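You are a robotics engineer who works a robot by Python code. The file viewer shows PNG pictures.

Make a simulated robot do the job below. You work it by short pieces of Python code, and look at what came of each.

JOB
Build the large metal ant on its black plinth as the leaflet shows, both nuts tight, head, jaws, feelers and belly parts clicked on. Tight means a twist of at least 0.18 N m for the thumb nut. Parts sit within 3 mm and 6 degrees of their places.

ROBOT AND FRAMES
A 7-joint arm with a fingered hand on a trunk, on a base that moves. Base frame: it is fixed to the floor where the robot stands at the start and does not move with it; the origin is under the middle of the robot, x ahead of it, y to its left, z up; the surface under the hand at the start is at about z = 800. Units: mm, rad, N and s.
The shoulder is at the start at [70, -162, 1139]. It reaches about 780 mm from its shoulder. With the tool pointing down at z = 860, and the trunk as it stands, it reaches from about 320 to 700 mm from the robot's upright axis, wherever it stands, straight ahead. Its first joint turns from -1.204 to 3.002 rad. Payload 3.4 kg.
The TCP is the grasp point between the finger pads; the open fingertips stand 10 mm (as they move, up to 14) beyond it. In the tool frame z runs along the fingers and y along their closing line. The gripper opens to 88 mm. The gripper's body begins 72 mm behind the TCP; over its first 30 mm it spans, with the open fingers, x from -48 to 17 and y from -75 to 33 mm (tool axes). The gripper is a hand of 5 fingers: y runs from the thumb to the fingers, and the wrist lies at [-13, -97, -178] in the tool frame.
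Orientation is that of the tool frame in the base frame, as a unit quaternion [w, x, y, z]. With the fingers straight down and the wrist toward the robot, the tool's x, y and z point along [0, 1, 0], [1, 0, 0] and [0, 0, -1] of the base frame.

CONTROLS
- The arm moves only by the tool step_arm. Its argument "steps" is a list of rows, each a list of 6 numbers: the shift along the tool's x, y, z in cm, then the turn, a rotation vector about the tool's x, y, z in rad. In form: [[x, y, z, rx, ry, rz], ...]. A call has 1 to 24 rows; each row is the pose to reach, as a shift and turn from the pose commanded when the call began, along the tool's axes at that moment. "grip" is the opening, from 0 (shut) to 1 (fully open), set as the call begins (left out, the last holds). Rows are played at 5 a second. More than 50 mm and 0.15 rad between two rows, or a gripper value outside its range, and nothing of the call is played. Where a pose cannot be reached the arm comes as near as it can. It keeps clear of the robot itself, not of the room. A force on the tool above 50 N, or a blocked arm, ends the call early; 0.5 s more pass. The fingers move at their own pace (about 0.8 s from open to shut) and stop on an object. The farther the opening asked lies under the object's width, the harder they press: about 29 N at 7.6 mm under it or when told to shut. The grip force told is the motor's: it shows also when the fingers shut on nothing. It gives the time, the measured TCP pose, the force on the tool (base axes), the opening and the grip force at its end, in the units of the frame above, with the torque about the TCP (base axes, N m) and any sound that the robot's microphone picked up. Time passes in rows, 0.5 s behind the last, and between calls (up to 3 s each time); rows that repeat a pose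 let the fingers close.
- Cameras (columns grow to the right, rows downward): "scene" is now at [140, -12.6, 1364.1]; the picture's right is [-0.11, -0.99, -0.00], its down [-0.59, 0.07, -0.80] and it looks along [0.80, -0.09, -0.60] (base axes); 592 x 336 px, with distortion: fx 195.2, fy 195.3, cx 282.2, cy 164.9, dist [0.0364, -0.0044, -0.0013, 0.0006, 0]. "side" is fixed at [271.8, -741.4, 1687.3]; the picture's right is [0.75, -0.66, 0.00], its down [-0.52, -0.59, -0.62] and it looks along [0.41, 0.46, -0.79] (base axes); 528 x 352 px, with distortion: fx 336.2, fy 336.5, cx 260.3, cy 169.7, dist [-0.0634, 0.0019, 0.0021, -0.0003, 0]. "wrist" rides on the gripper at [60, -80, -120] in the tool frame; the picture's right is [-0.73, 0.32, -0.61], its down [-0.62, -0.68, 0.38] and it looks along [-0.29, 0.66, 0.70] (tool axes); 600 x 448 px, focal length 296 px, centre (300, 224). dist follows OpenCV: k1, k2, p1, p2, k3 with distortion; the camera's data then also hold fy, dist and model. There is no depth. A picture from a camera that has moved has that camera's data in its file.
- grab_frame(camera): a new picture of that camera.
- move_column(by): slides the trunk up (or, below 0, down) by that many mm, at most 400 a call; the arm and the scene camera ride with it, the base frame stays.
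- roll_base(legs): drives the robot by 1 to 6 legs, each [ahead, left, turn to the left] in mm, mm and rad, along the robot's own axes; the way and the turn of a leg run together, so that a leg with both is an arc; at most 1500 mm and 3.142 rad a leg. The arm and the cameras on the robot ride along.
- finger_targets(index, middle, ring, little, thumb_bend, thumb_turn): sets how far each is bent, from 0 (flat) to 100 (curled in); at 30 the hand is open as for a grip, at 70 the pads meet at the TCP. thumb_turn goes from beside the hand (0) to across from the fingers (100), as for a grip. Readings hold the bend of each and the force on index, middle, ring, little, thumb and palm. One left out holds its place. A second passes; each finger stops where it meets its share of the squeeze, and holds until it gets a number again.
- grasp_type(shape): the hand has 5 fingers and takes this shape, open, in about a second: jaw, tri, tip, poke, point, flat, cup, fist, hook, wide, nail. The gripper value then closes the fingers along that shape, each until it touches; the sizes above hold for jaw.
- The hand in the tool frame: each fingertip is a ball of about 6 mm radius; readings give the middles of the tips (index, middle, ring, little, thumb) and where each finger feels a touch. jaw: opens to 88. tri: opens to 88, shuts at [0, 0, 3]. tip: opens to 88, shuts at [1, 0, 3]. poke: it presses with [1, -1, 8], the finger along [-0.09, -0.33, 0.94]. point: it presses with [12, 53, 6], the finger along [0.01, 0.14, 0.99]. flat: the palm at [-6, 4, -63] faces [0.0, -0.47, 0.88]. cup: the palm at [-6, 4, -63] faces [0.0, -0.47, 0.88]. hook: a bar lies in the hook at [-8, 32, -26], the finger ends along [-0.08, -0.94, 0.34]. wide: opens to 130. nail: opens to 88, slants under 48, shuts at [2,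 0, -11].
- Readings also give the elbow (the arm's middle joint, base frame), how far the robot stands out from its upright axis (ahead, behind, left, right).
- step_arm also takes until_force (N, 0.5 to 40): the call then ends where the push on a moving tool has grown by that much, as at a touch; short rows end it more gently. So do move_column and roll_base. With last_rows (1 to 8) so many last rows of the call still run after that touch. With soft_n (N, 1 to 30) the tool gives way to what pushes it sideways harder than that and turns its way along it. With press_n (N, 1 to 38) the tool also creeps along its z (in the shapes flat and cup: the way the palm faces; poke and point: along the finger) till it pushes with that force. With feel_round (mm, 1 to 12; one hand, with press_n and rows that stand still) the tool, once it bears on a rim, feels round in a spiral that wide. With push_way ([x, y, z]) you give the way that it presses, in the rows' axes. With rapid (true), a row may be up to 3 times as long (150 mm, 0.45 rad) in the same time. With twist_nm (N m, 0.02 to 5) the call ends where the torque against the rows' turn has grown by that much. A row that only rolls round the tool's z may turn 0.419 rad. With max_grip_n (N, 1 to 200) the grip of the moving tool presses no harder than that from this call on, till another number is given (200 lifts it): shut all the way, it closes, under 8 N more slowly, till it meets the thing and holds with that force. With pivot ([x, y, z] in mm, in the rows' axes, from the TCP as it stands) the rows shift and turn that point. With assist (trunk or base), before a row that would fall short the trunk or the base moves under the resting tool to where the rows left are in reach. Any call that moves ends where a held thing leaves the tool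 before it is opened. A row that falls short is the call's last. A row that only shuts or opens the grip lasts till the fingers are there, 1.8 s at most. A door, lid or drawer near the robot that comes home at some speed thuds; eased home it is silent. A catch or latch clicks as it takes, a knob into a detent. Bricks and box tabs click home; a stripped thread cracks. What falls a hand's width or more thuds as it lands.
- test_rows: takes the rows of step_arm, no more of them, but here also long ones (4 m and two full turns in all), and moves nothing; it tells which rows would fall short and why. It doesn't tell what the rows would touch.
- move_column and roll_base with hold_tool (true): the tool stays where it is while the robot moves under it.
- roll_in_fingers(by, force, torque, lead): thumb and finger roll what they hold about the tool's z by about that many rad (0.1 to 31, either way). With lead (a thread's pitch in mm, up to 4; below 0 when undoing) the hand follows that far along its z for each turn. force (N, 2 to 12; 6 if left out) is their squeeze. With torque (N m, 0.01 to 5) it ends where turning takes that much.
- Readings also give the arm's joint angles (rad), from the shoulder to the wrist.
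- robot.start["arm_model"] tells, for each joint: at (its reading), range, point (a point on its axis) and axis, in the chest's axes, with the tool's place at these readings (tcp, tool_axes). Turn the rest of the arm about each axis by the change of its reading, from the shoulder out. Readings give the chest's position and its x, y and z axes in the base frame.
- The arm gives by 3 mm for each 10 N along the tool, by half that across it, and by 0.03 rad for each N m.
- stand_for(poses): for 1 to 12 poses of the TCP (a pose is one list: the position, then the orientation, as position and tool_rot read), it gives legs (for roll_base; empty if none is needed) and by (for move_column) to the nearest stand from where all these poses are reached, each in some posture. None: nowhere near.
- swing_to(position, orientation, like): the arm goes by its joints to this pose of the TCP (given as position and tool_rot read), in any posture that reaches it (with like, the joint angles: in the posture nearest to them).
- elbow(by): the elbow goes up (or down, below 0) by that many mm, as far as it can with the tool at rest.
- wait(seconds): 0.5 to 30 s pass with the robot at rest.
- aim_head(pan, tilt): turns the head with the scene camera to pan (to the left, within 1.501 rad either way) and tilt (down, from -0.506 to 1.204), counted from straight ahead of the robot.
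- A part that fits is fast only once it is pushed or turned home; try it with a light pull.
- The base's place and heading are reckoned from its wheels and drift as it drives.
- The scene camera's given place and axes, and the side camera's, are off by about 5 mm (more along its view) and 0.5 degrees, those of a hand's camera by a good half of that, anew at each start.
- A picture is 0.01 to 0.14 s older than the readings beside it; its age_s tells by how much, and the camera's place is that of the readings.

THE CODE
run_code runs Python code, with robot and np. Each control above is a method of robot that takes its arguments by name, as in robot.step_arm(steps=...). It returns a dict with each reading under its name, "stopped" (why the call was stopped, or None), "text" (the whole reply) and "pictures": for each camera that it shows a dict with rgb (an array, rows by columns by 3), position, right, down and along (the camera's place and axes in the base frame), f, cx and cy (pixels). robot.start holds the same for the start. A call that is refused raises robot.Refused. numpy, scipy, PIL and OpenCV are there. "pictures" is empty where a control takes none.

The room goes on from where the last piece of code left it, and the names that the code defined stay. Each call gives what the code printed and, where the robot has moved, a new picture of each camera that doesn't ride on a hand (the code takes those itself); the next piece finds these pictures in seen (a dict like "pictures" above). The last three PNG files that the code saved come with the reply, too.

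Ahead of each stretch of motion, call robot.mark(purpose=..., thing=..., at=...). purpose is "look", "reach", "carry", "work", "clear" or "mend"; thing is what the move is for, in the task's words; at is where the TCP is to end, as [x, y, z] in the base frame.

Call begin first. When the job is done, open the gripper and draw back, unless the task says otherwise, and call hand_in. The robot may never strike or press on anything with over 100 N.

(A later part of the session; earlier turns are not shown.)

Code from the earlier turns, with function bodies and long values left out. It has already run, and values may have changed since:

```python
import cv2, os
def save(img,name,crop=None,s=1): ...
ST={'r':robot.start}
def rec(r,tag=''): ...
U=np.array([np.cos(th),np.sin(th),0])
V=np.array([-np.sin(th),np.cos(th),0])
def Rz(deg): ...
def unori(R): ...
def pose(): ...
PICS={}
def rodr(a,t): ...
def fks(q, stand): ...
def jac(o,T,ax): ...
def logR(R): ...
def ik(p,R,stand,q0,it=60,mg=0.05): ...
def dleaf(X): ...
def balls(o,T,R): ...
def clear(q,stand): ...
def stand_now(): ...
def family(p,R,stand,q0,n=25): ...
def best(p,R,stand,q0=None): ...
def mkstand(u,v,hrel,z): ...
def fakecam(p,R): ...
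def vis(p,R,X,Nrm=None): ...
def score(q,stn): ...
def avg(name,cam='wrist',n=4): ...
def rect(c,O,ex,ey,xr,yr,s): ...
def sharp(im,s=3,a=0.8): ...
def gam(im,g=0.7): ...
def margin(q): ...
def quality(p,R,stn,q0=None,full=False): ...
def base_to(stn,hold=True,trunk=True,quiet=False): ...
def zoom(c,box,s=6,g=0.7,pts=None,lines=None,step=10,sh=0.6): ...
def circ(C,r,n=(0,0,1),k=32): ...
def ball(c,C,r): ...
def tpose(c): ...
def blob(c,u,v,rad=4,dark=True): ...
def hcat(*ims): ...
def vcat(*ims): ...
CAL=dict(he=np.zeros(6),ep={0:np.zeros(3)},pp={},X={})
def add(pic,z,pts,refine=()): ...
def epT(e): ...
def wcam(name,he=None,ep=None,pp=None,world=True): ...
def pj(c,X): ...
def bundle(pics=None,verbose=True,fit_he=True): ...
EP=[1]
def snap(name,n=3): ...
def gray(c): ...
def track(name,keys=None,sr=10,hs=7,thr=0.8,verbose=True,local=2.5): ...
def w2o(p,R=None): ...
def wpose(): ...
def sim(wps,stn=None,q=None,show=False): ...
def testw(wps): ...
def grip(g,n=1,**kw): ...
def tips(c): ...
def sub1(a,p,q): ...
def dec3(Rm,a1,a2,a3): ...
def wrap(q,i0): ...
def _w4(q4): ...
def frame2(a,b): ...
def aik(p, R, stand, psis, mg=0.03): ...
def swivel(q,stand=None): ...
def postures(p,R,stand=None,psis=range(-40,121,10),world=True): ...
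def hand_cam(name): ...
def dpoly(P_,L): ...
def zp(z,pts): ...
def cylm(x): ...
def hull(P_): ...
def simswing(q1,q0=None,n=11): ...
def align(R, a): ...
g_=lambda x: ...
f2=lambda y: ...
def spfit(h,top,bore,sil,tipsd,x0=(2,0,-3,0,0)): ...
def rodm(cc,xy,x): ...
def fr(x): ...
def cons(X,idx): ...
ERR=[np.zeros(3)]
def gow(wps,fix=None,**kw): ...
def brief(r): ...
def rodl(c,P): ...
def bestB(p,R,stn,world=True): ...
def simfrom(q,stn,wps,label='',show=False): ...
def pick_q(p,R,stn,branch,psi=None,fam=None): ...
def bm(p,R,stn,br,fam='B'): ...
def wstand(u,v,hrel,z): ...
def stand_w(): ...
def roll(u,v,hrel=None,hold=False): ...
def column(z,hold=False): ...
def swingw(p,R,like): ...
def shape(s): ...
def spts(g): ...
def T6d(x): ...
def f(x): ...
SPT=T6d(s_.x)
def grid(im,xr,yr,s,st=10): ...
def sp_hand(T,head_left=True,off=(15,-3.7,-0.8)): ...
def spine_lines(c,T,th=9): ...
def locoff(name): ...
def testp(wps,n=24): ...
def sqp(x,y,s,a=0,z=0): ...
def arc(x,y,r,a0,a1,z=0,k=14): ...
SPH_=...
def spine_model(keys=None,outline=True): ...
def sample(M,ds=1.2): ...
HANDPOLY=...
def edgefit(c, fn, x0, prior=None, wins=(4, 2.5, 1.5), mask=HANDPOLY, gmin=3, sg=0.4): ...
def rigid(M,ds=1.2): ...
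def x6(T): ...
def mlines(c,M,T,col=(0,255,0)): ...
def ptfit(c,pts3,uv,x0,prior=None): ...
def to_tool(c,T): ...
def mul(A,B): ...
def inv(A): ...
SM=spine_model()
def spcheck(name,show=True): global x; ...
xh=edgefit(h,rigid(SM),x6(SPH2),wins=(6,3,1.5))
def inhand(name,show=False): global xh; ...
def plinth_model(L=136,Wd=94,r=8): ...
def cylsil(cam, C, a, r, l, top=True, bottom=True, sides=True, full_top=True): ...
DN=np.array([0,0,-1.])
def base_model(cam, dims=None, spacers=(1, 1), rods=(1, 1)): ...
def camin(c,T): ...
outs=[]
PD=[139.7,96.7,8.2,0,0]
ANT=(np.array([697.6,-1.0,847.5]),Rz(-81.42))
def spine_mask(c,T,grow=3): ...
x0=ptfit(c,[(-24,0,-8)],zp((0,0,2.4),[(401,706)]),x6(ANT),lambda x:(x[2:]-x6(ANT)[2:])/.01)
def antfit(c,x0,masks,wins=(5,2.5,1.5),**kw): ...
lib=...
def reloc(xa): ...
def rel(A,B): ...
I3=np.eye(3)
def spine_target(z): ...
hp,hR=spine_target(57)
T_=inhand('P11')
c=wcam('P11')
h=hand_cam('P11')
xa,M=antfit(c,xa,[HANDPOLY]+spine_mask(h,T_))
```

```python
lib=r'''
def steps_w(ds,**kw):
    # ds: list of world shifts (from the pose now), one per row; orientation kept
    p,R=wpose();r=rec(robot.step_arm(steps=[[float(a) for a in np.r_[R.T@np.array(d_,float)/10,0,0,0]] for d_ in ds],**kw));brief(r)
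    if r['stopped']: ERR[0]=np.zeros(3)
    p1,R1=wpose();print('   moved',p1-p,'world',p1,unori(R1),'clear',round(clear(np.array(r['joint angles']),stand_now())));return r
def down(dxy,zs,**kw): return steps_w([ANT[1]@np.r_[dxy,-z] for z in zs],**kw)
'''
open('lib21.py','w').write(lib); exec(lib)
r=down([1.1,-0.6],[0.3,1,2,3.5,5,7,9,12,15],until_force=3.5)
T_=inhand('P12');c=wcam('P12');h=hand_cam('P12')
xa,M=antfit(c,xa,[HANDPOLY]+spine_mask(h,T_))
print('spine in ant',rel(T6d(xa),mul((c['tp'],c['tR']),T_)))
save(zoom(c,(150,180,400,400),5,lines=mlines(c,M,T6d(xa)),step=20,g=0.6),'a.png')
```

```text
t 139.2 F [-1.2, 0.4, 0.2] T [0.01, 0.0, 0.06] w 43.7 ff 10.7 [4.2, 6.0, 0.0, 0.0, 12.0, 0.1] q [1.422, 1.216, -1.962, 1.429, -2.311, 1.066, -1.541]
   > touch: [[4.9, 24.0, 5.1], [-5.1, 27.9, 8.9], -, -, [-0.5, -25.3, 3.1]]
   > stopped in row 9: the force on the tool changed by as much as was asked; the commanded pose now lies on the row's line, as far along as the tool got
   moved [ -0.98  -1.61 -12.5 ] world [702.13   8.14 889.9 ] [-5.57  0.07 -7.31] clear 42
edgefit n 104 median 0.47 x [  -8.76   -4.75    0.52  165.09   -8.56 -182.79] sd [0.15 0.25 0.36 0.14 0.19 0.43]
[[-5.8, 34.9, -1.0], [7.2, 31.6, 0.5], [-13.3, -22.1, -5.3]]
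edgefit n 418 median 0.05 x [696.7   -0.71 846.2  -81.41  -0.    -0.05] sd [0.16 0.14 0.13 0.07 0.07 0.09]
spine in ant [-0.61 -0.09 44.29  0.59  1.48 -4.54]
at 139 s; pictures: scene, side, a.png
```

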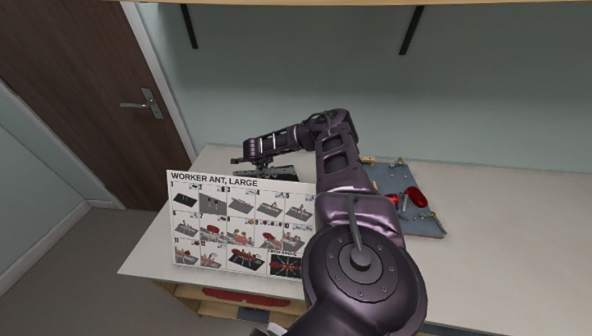

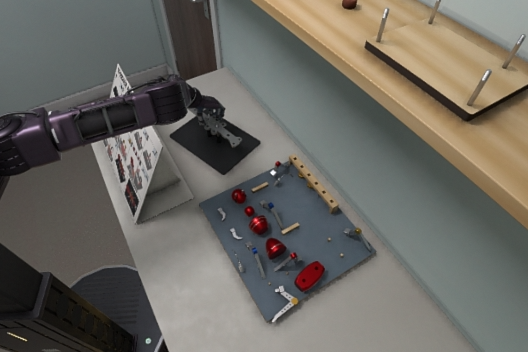

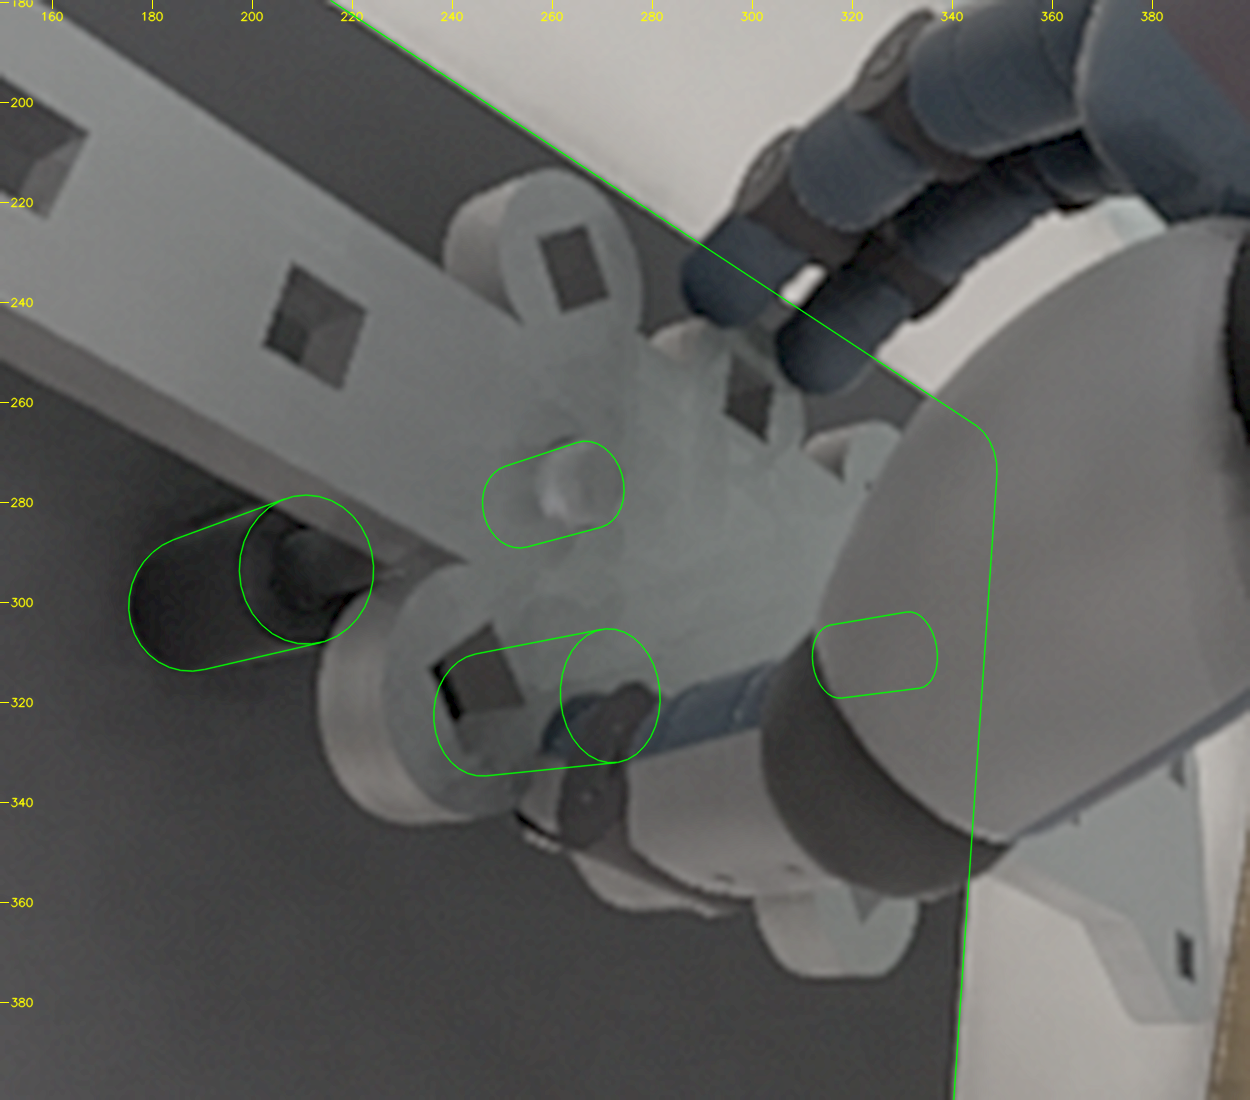

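```python
cl=dict(b1=(314,326),hl=(574,269),ml=(749,399),jr=(1185,956),hr=(478,680))
xh=ptfit(h,[(*SPH_[k],0) for k in cl],zp((150,180,5),cl.values()),xh)
xh=edgefit(h,rigid(SM),xh,wins=(3,2,1.5));T_=T6d(xh)
print('spine in ant',rel(T6d(xa),mul((c['tp'],c['tR']),T_)))
print([(T_[1].T@(np.array(t)-T_[0])).round(1).tolist() for i,t in enumerate(ST['r']['fingertips']) if i in (0,1,4)])
save(zoom(c,(0,100,440,448),3,lines=mlines(h,SM,T_),step=20,g=0.6),'a.png')
Ds=avg('D3','side');Sc=avg('S3','scene')
save(hcat(zoom(Ds,(170,85,270,175),7),zoom(Sc,(225,130,315,190),7)),'b.png')
```

```text
ptfit [  -9.17   -2.96    7.18  166.27  -13.9  -181.4 ] rms 0.2497316437307678
edgefit n 289 median 0.12 x [  -8.59   -4.03    5.45  165.94  -14.47 -181.67] sd [0.06 0.09 0.14 0.06 0.09 0.18]
spine in ant [ 0.01  0.51 39.38 -0.42  7.36 -3.33]
[[-7.2, 33.9, 2.4], [5.6, 30.8, 5.3], [-13.7, -23.3, -1.4]]
at 139 s; pictures: a.png, b.png
```

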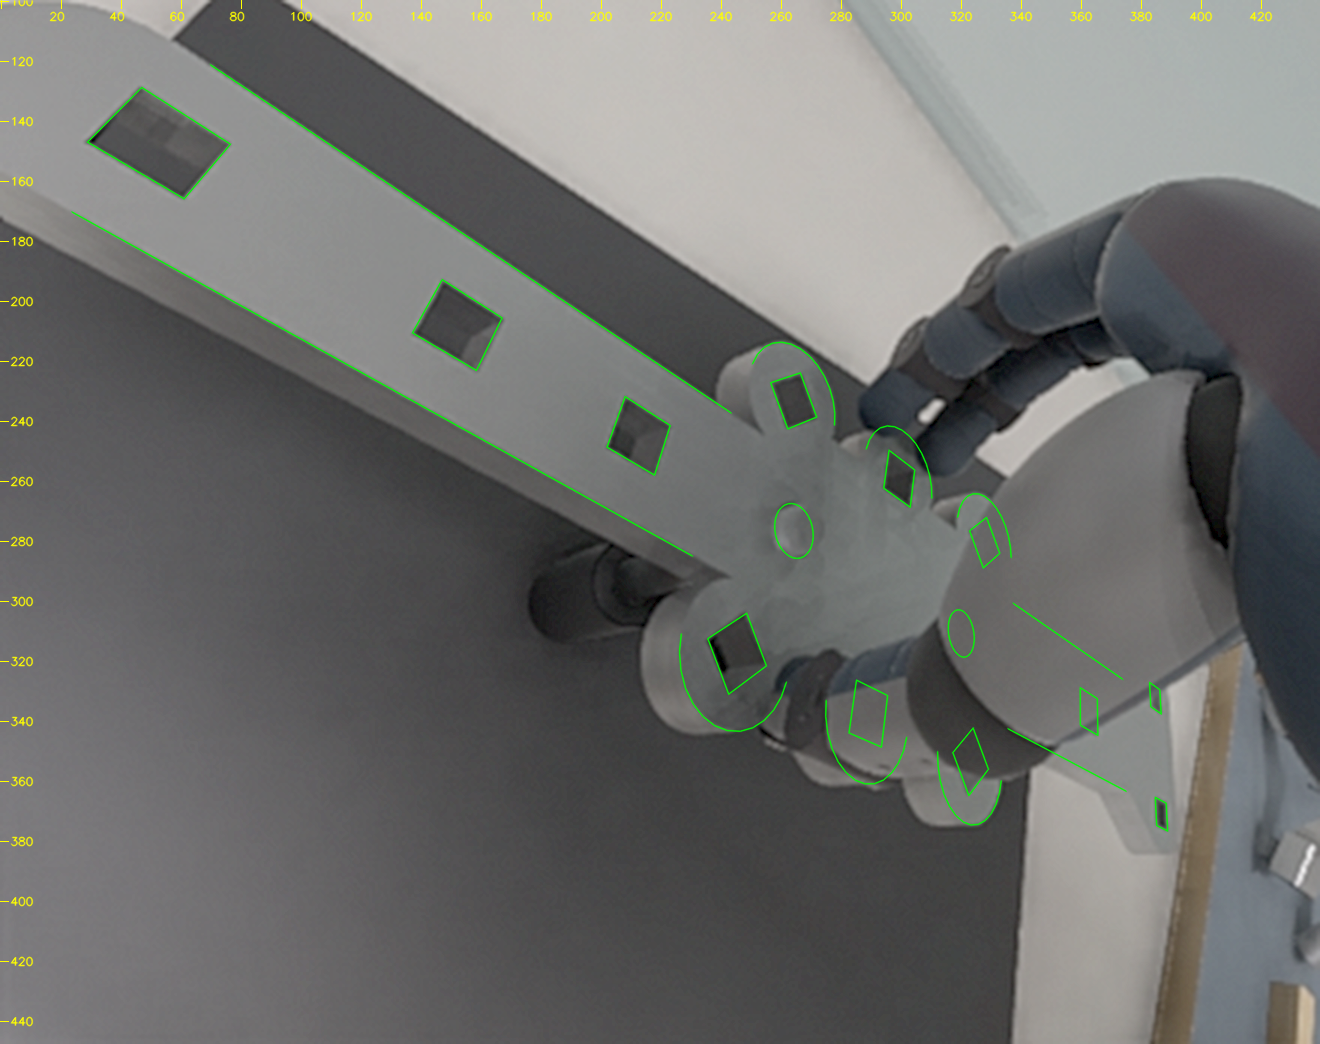

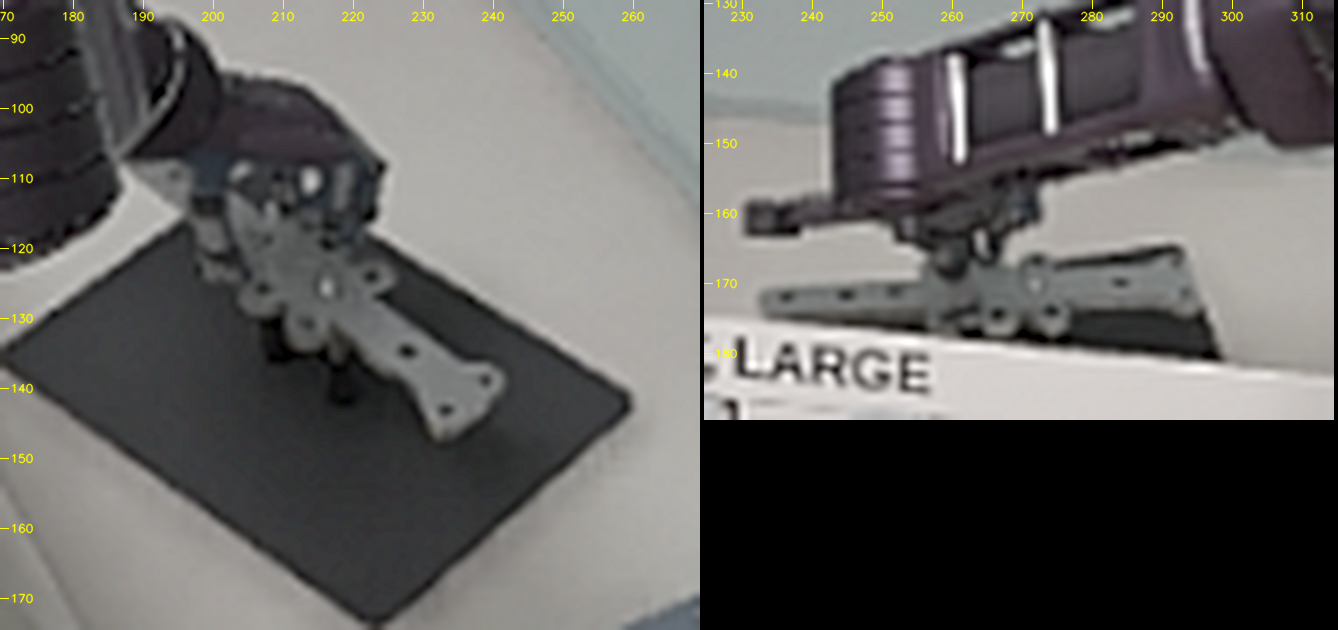

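```python
r=grip(0.74,n=2)
c=snap('P13')
save(zoom(c,(0,100,440,448),3,lines=mlines(c,SM,T6d(xa)),step=20,g=0.6),'a.png')
```

```text
t 140.7 F [-0.1, 0.1, -0.1] T [-0.01, 0.02, 0.01] w 66.5 ff 0.0 [0.0, 0.0, 0.0, 0.1, 0.1, 0.0] q [1.422, 1.216, -1.962, 1.428, -2.311, 1.068, -1.541]
   > mean force: [-0.78, 0.18, -0.05]
   tips [[6.5, 38.0, 2.9], [-7.9, 37.6, 2.9], [-21.5, -5.4, -47.4], [-30.0, -7.0, -52.1], [0.5, -38.9, 3.3]]
at 141 s; pictures: scene, side, a.png
```

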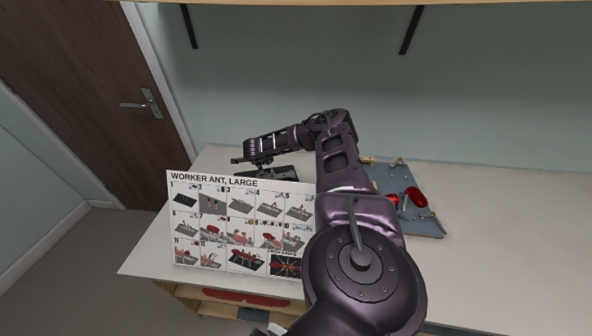

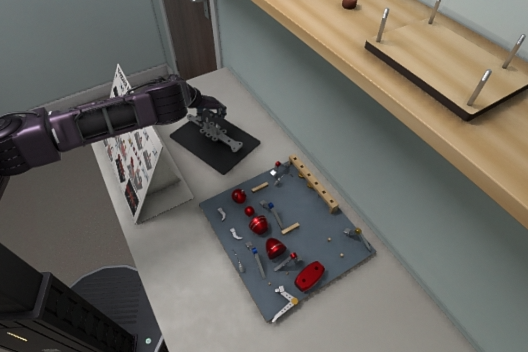

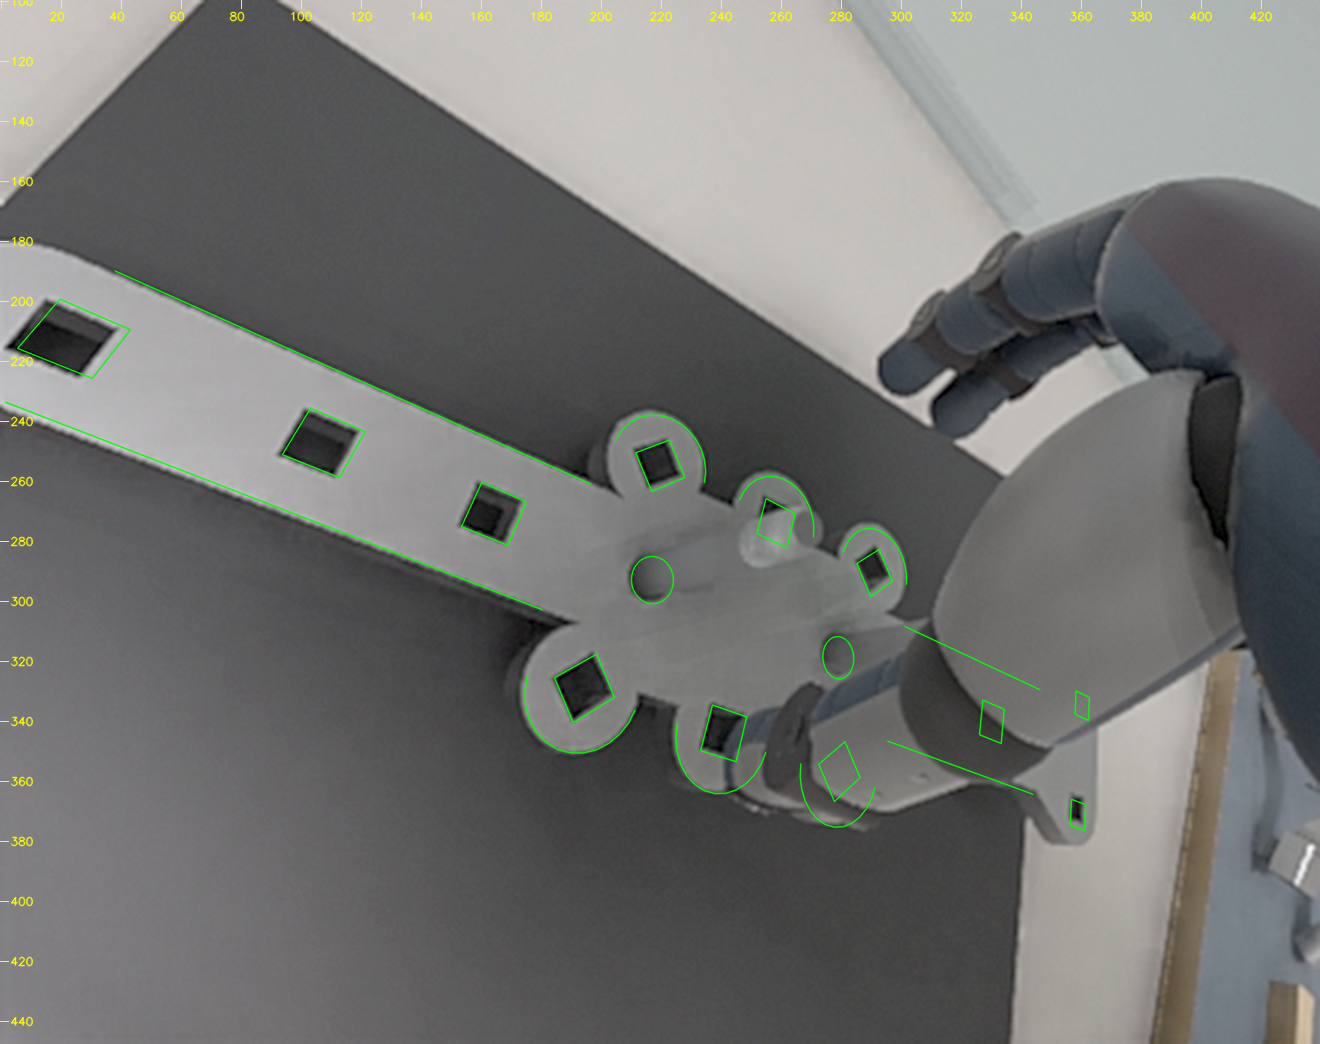

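```python
SPINE_MASK=lambda c,T:spine_mask(c,T)
xa,M=antfit(c,xa,[HANDPOLY]+spine_mask(c,T6d(xa)),spacers=(0,0),rods=(1,0))
xs=edgefit(c,rigid(SM),xa,wins=(4,2,1.5));print('spine in ant',rel(T6d(xa),T6d(xs)))
# refine single holes over the good pictures
for nm,x0_,camf in (('P13',xs,wcam),('G4',[451.1,-724.14,808.66,-20.92,0.18,0.08],wcam),('T8',x6(SPT),wcam),('G3',x6(SPT),wcam)):
    cc=camf(nm);x1=edgefit(cc,rigid(SM),x0_,wins=(3,1.5));T1_=T6d(x1);o={}
    for k,(hx,hy) in SPH_.items():
        if k[0]=='r': continue
        uv=pj(cc,T1_[0]+T1_[1]@[hx,hy,0])
        if cv2.pointPolygonTest(HANDPOLY,(float(uv[0]),float(uv[1])),True)>-8 or uv[0]<22: continue
        P0,Tn=sample([sqp(0,0,8.3)],0.5)
        def fn(y):
            Rr=Rz(y[3]);return (P0@Rr.T*y[2]/8.3+[y[0],y[1],0])@T1_[1].T+T1_[0],Tn@Rr.T@T1_[1].T
        import io,contextlib
        with contextlib.redirect_stdout(io.StringIO()): o[k]=edgefit(cc,fn,[hx,hy,6.3 if k[0]=='j' else 8.3,45 if abs(hx)==30 else 0],wins=(2.5,1.5)).round(1).tolist()
    print(nm,o)
```

```text
edgefit n 358 median 0.03 x [697.34  -0.2  845.95 -81.52   0.07  -0.02] sd [0.72 0.38 0.23 0.13 0.18 0.31]
edgefit n 316 median 0.14 x [696.81   0.28 846.78 -80.75   0.34   0.36] sd [0.09 0.07 0.19 0.06 0.15 0.28]
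spine in ant [-0.55 -0.46  0.82  0.77  0.27  0.38]
edgefit n 316 median 0.14 x [696.81   0.28 846.78 -80.75   0.34   0.36] sd [0.09 0.07 0.19 0.06 0.15 0.28]
P13 {'b2': [-83.8, -0.0, 8.1, -0.0], 'b1': [-55.9, 0.0, 8.1, -0.1], 'jr': [113.3, -14.1, 5.8, -1.9], 'ml': [0.5, 20.8, 9.7, -4.5], 'hl': [-30.0, 21.8, 7.9, 41.6], 'hr': [-30.0, -21.9, 8.1, 47.4]}
edgefit n 391 median 0.09 x [ 451.1  -724.14  808.66  -20.92    0.18    0.08] sd [0.1  0.07 0.17 0.05 0.1  0.24]
G4 {'b3': [-116.6, 0.0, 8.0, -0.3], 'b2': [-83.8, 0.0, 8.0, -0.0], 'b1': [-55.9, 0.0, 8.1, -0.2], 'head': [76.0, 0.0, 8.2, -0.7], 'jl': [113.0, 14.0, 6.2, -1.4], 'jr': [113.2, -13.9, 6.3, -0.4], 'hl': [-30.0, 22.0, 8.2, 41.9], 'hr': [-30.0, -21.9, 8.2, 48.4]}
edgefit n 368 median 0.09 x [ 709.78 -448.21  830.51   82.81    3.33   -0.33] sd [0.08 0.07 0.16 0.06 0.11 0.26]
T8 {'b3': [-116.7, 0.0, 8.3, 0.4], 'b2': [-83.8, 0.1, 8.4, -1.0], 'head': [76.0, -0.1, 8.3, 0.2], 'jl': [113.0, 13.9, 6.2, 0.1], 'jr': [113.0, -14.0, 6.3, -0.4], 'fl': [29.9, 21.9, 8.4, 48.0], 'fr': [30.1, -22.0, 8.4, 41.6]}
edgefit n 366 median 0.08 x [ 710.02 -448.28  830.19   82.92    3.26   -0.34] sd [0.06 0.07 0.1  0.06 0.09 0.18]
G3 {'b3': [-116.9, -0.0, 8.2, 0.2], 'b2': [-83.7, 0.0, 8.3, 0.1], 'b1': [-55.8, 0.0, 8.3, -0.6], 'head': [76.0, -0.0, 8.3, 0.4], 'jl': [113.0, 13.9, 6.3, 0.0], 'jr': [113.0, -14.0, 6.4, -0.1]}
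at 141 s; pictures: none, as the robot has not moved
```

```python
save(hcat(zoom(PICS['G4'],(250,30,470,200),6.5,g=0.8)),'a.png')
save(hcat(zoom(PICS['G5g'],(220,20,440,190),6.5,g=0.8)),'b.png')
save(hcat(zoom(PICS['G4d'],(260,20,480,190),6.5,g=0.8)),'c.png')
```

```text
at 141 s; pictures: a.png, b.png, c.png
```

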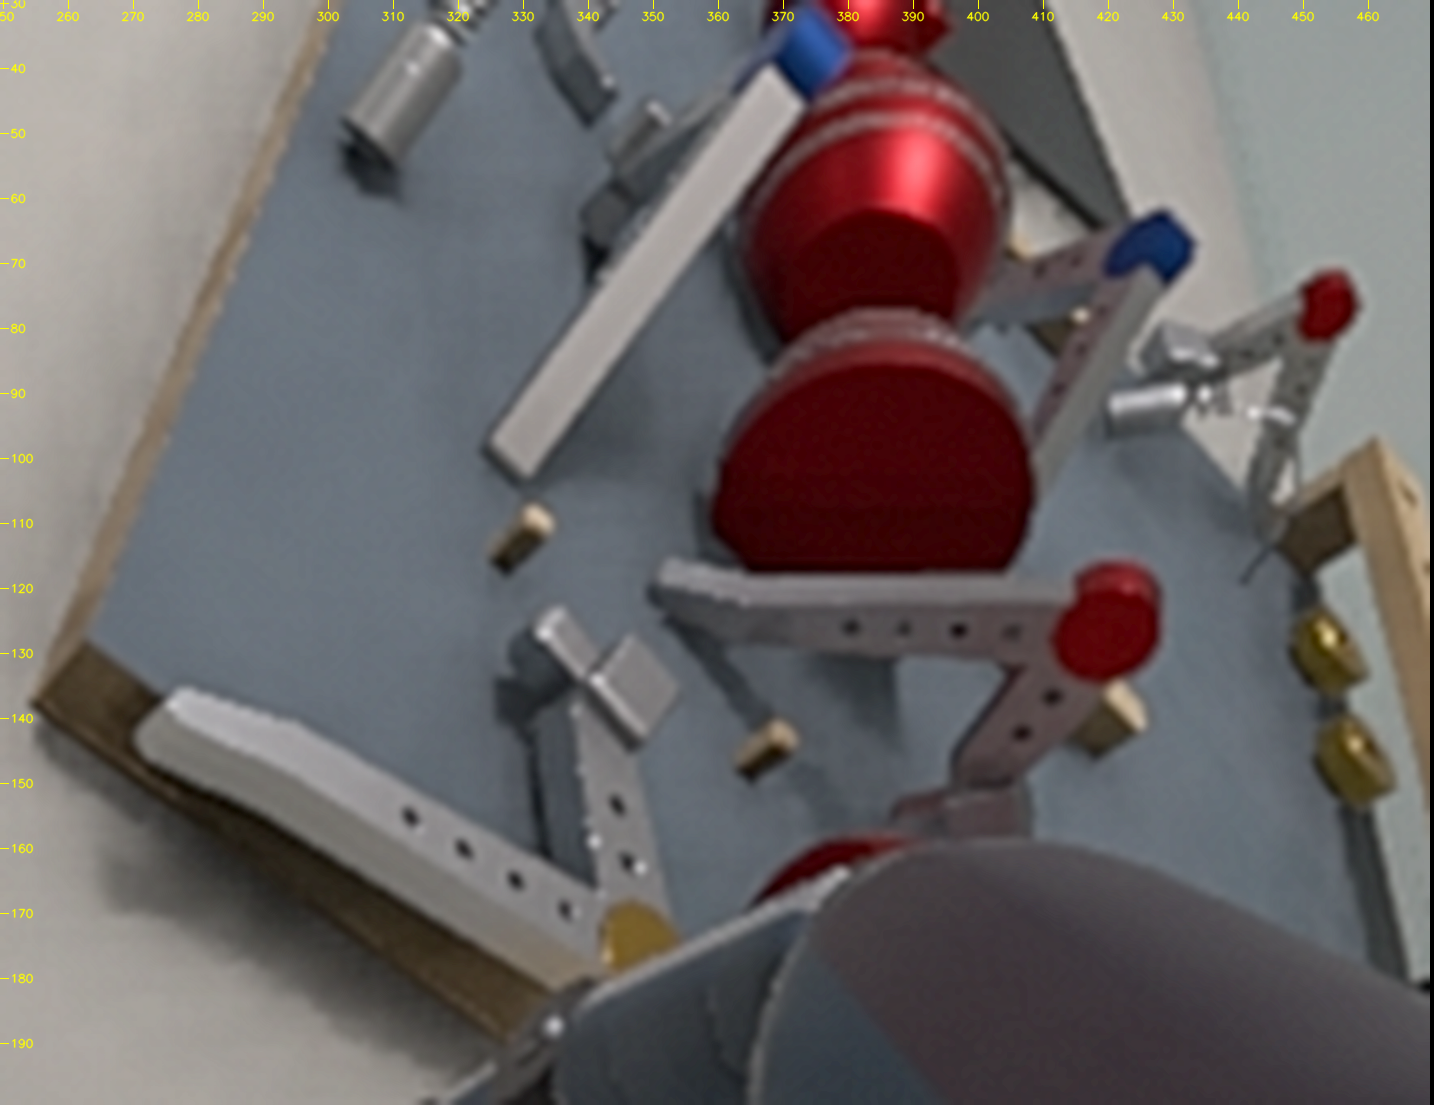

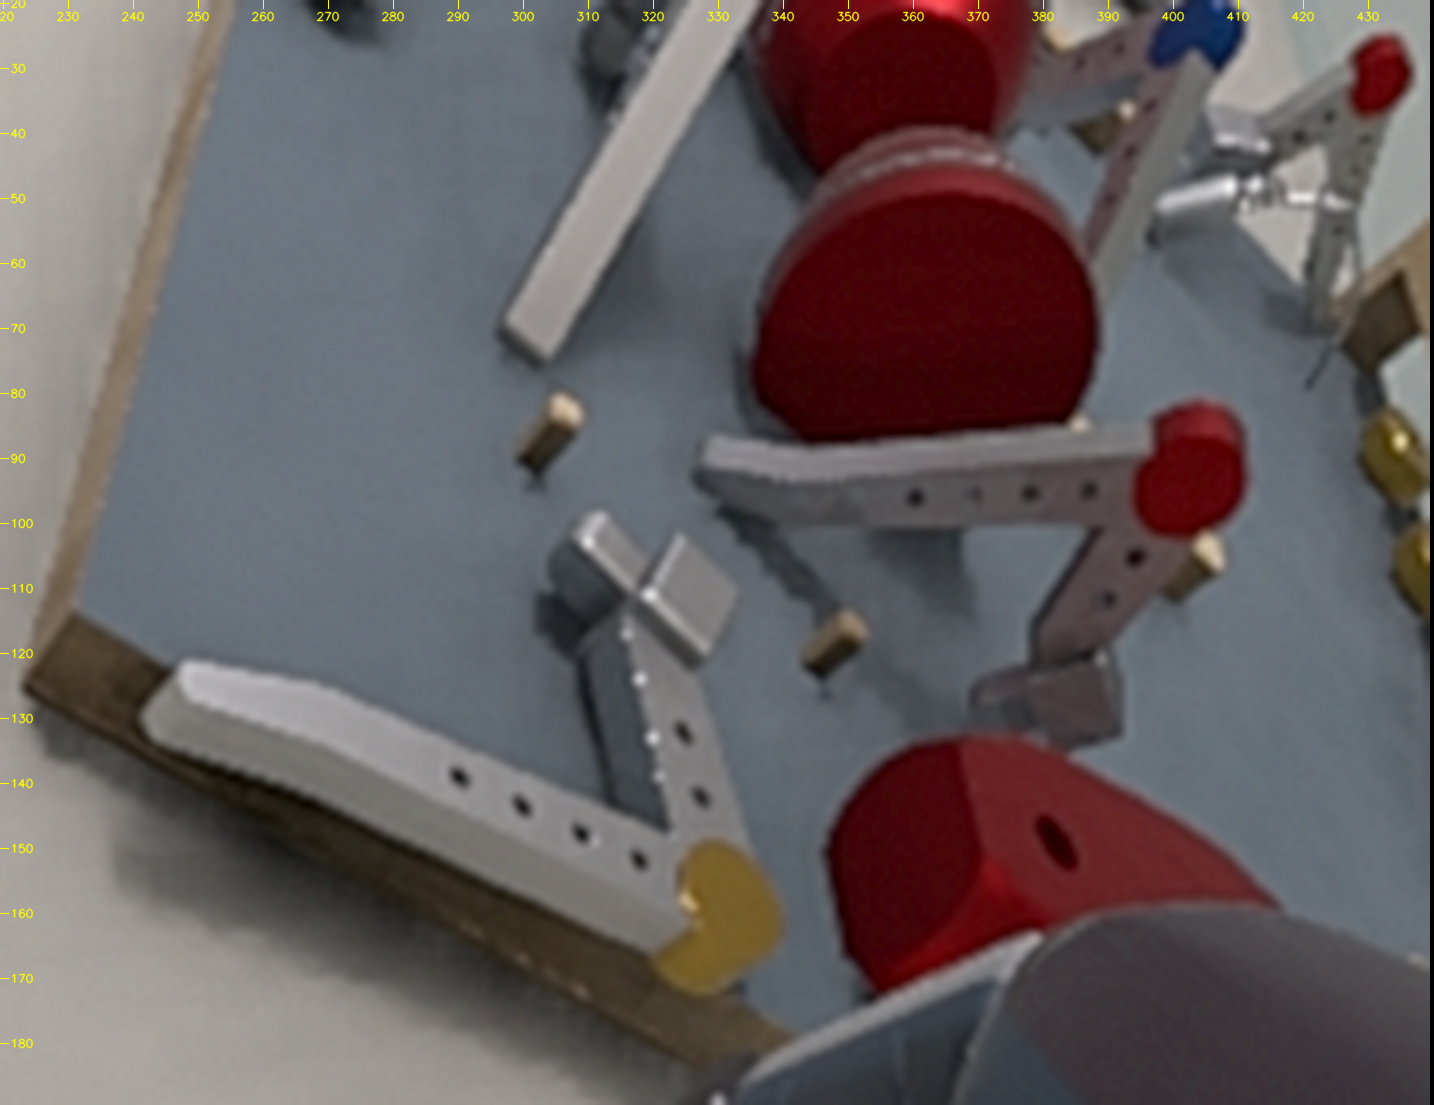

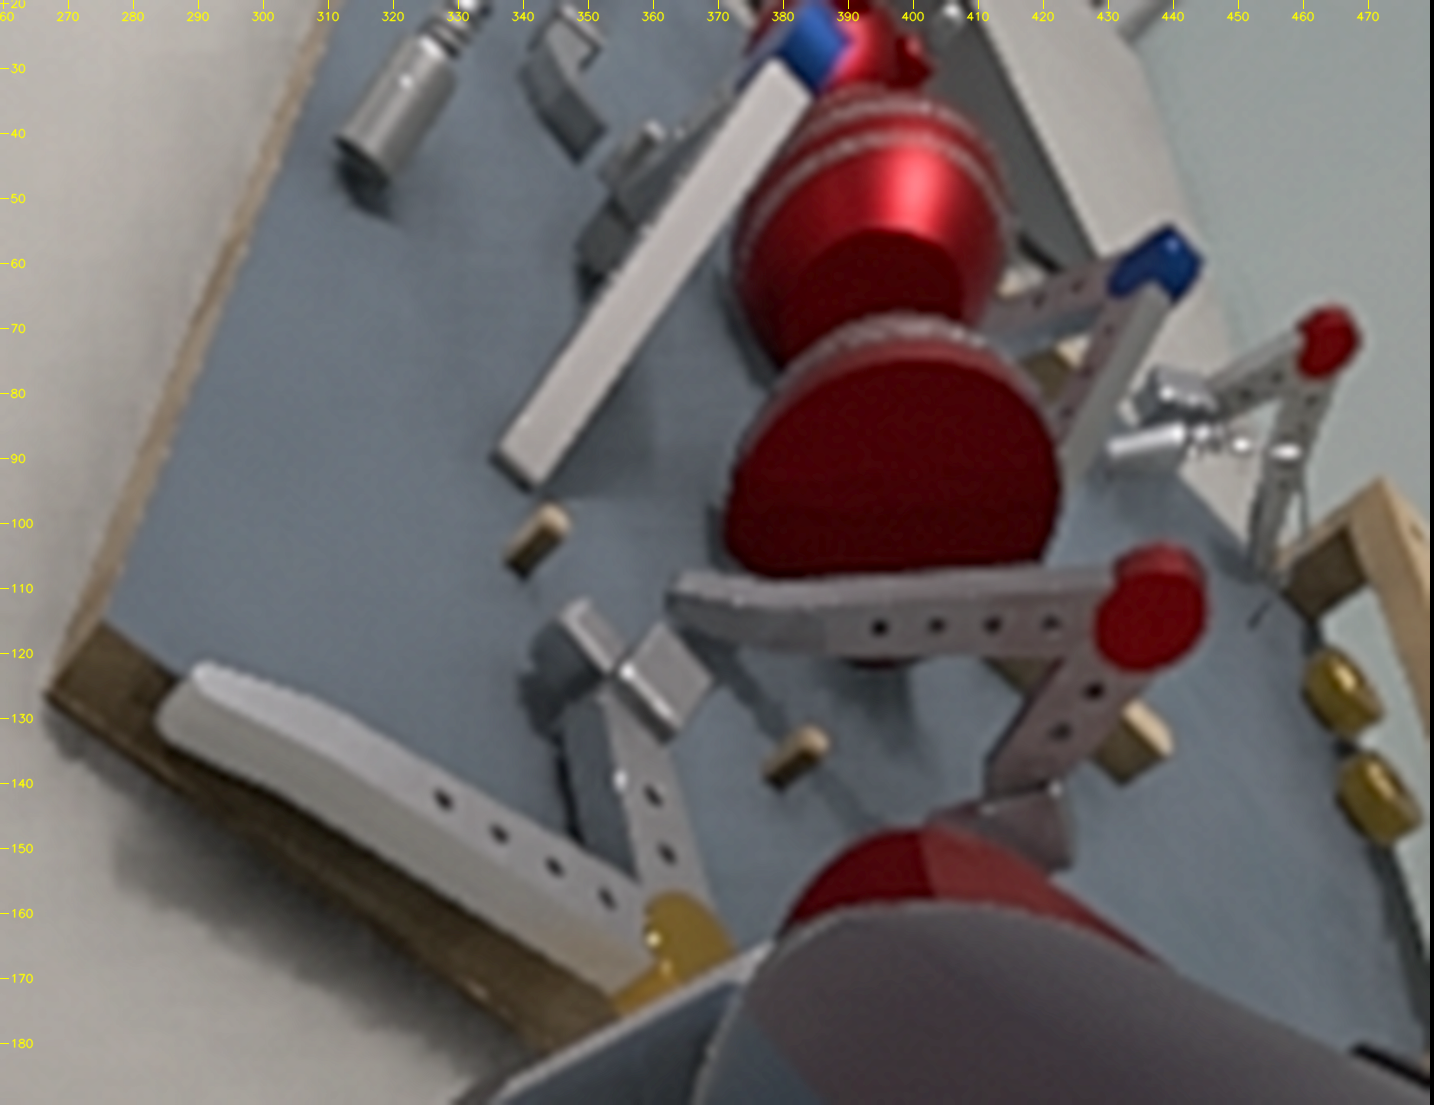

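```python
ims=[]
for nm in ('G4','G5g','T1'):
    ims.append(grid(rect(wcam(nm),[0,0,822],-V,-U,(420,540),(-640,-510),4.2),(420,540),(-640,-510),4.2))
ims.append(grid(rect(PICS['D1'],[0,0,822],-V,-U,(420,540),(-640,-510),4.2),(420,540),(-640,-510),4.2))
save(vcat(hcat(*ims[:2]),hcat(*ims[2:])),'a.png')
save(hcat(zoom(PICS['T7'],(150,150,230,300),6),zoom(PICS['T6'],(0,225,180,310),5)),'b.png')
save(hcat(zoom(PICS['G5i'],(260,370,350,448),8),zoom(PICS['T2'],(385,340,460,440),8)),'c.png')
```

```text
at 141 s; pictures: a.png, b.png, c.png
```

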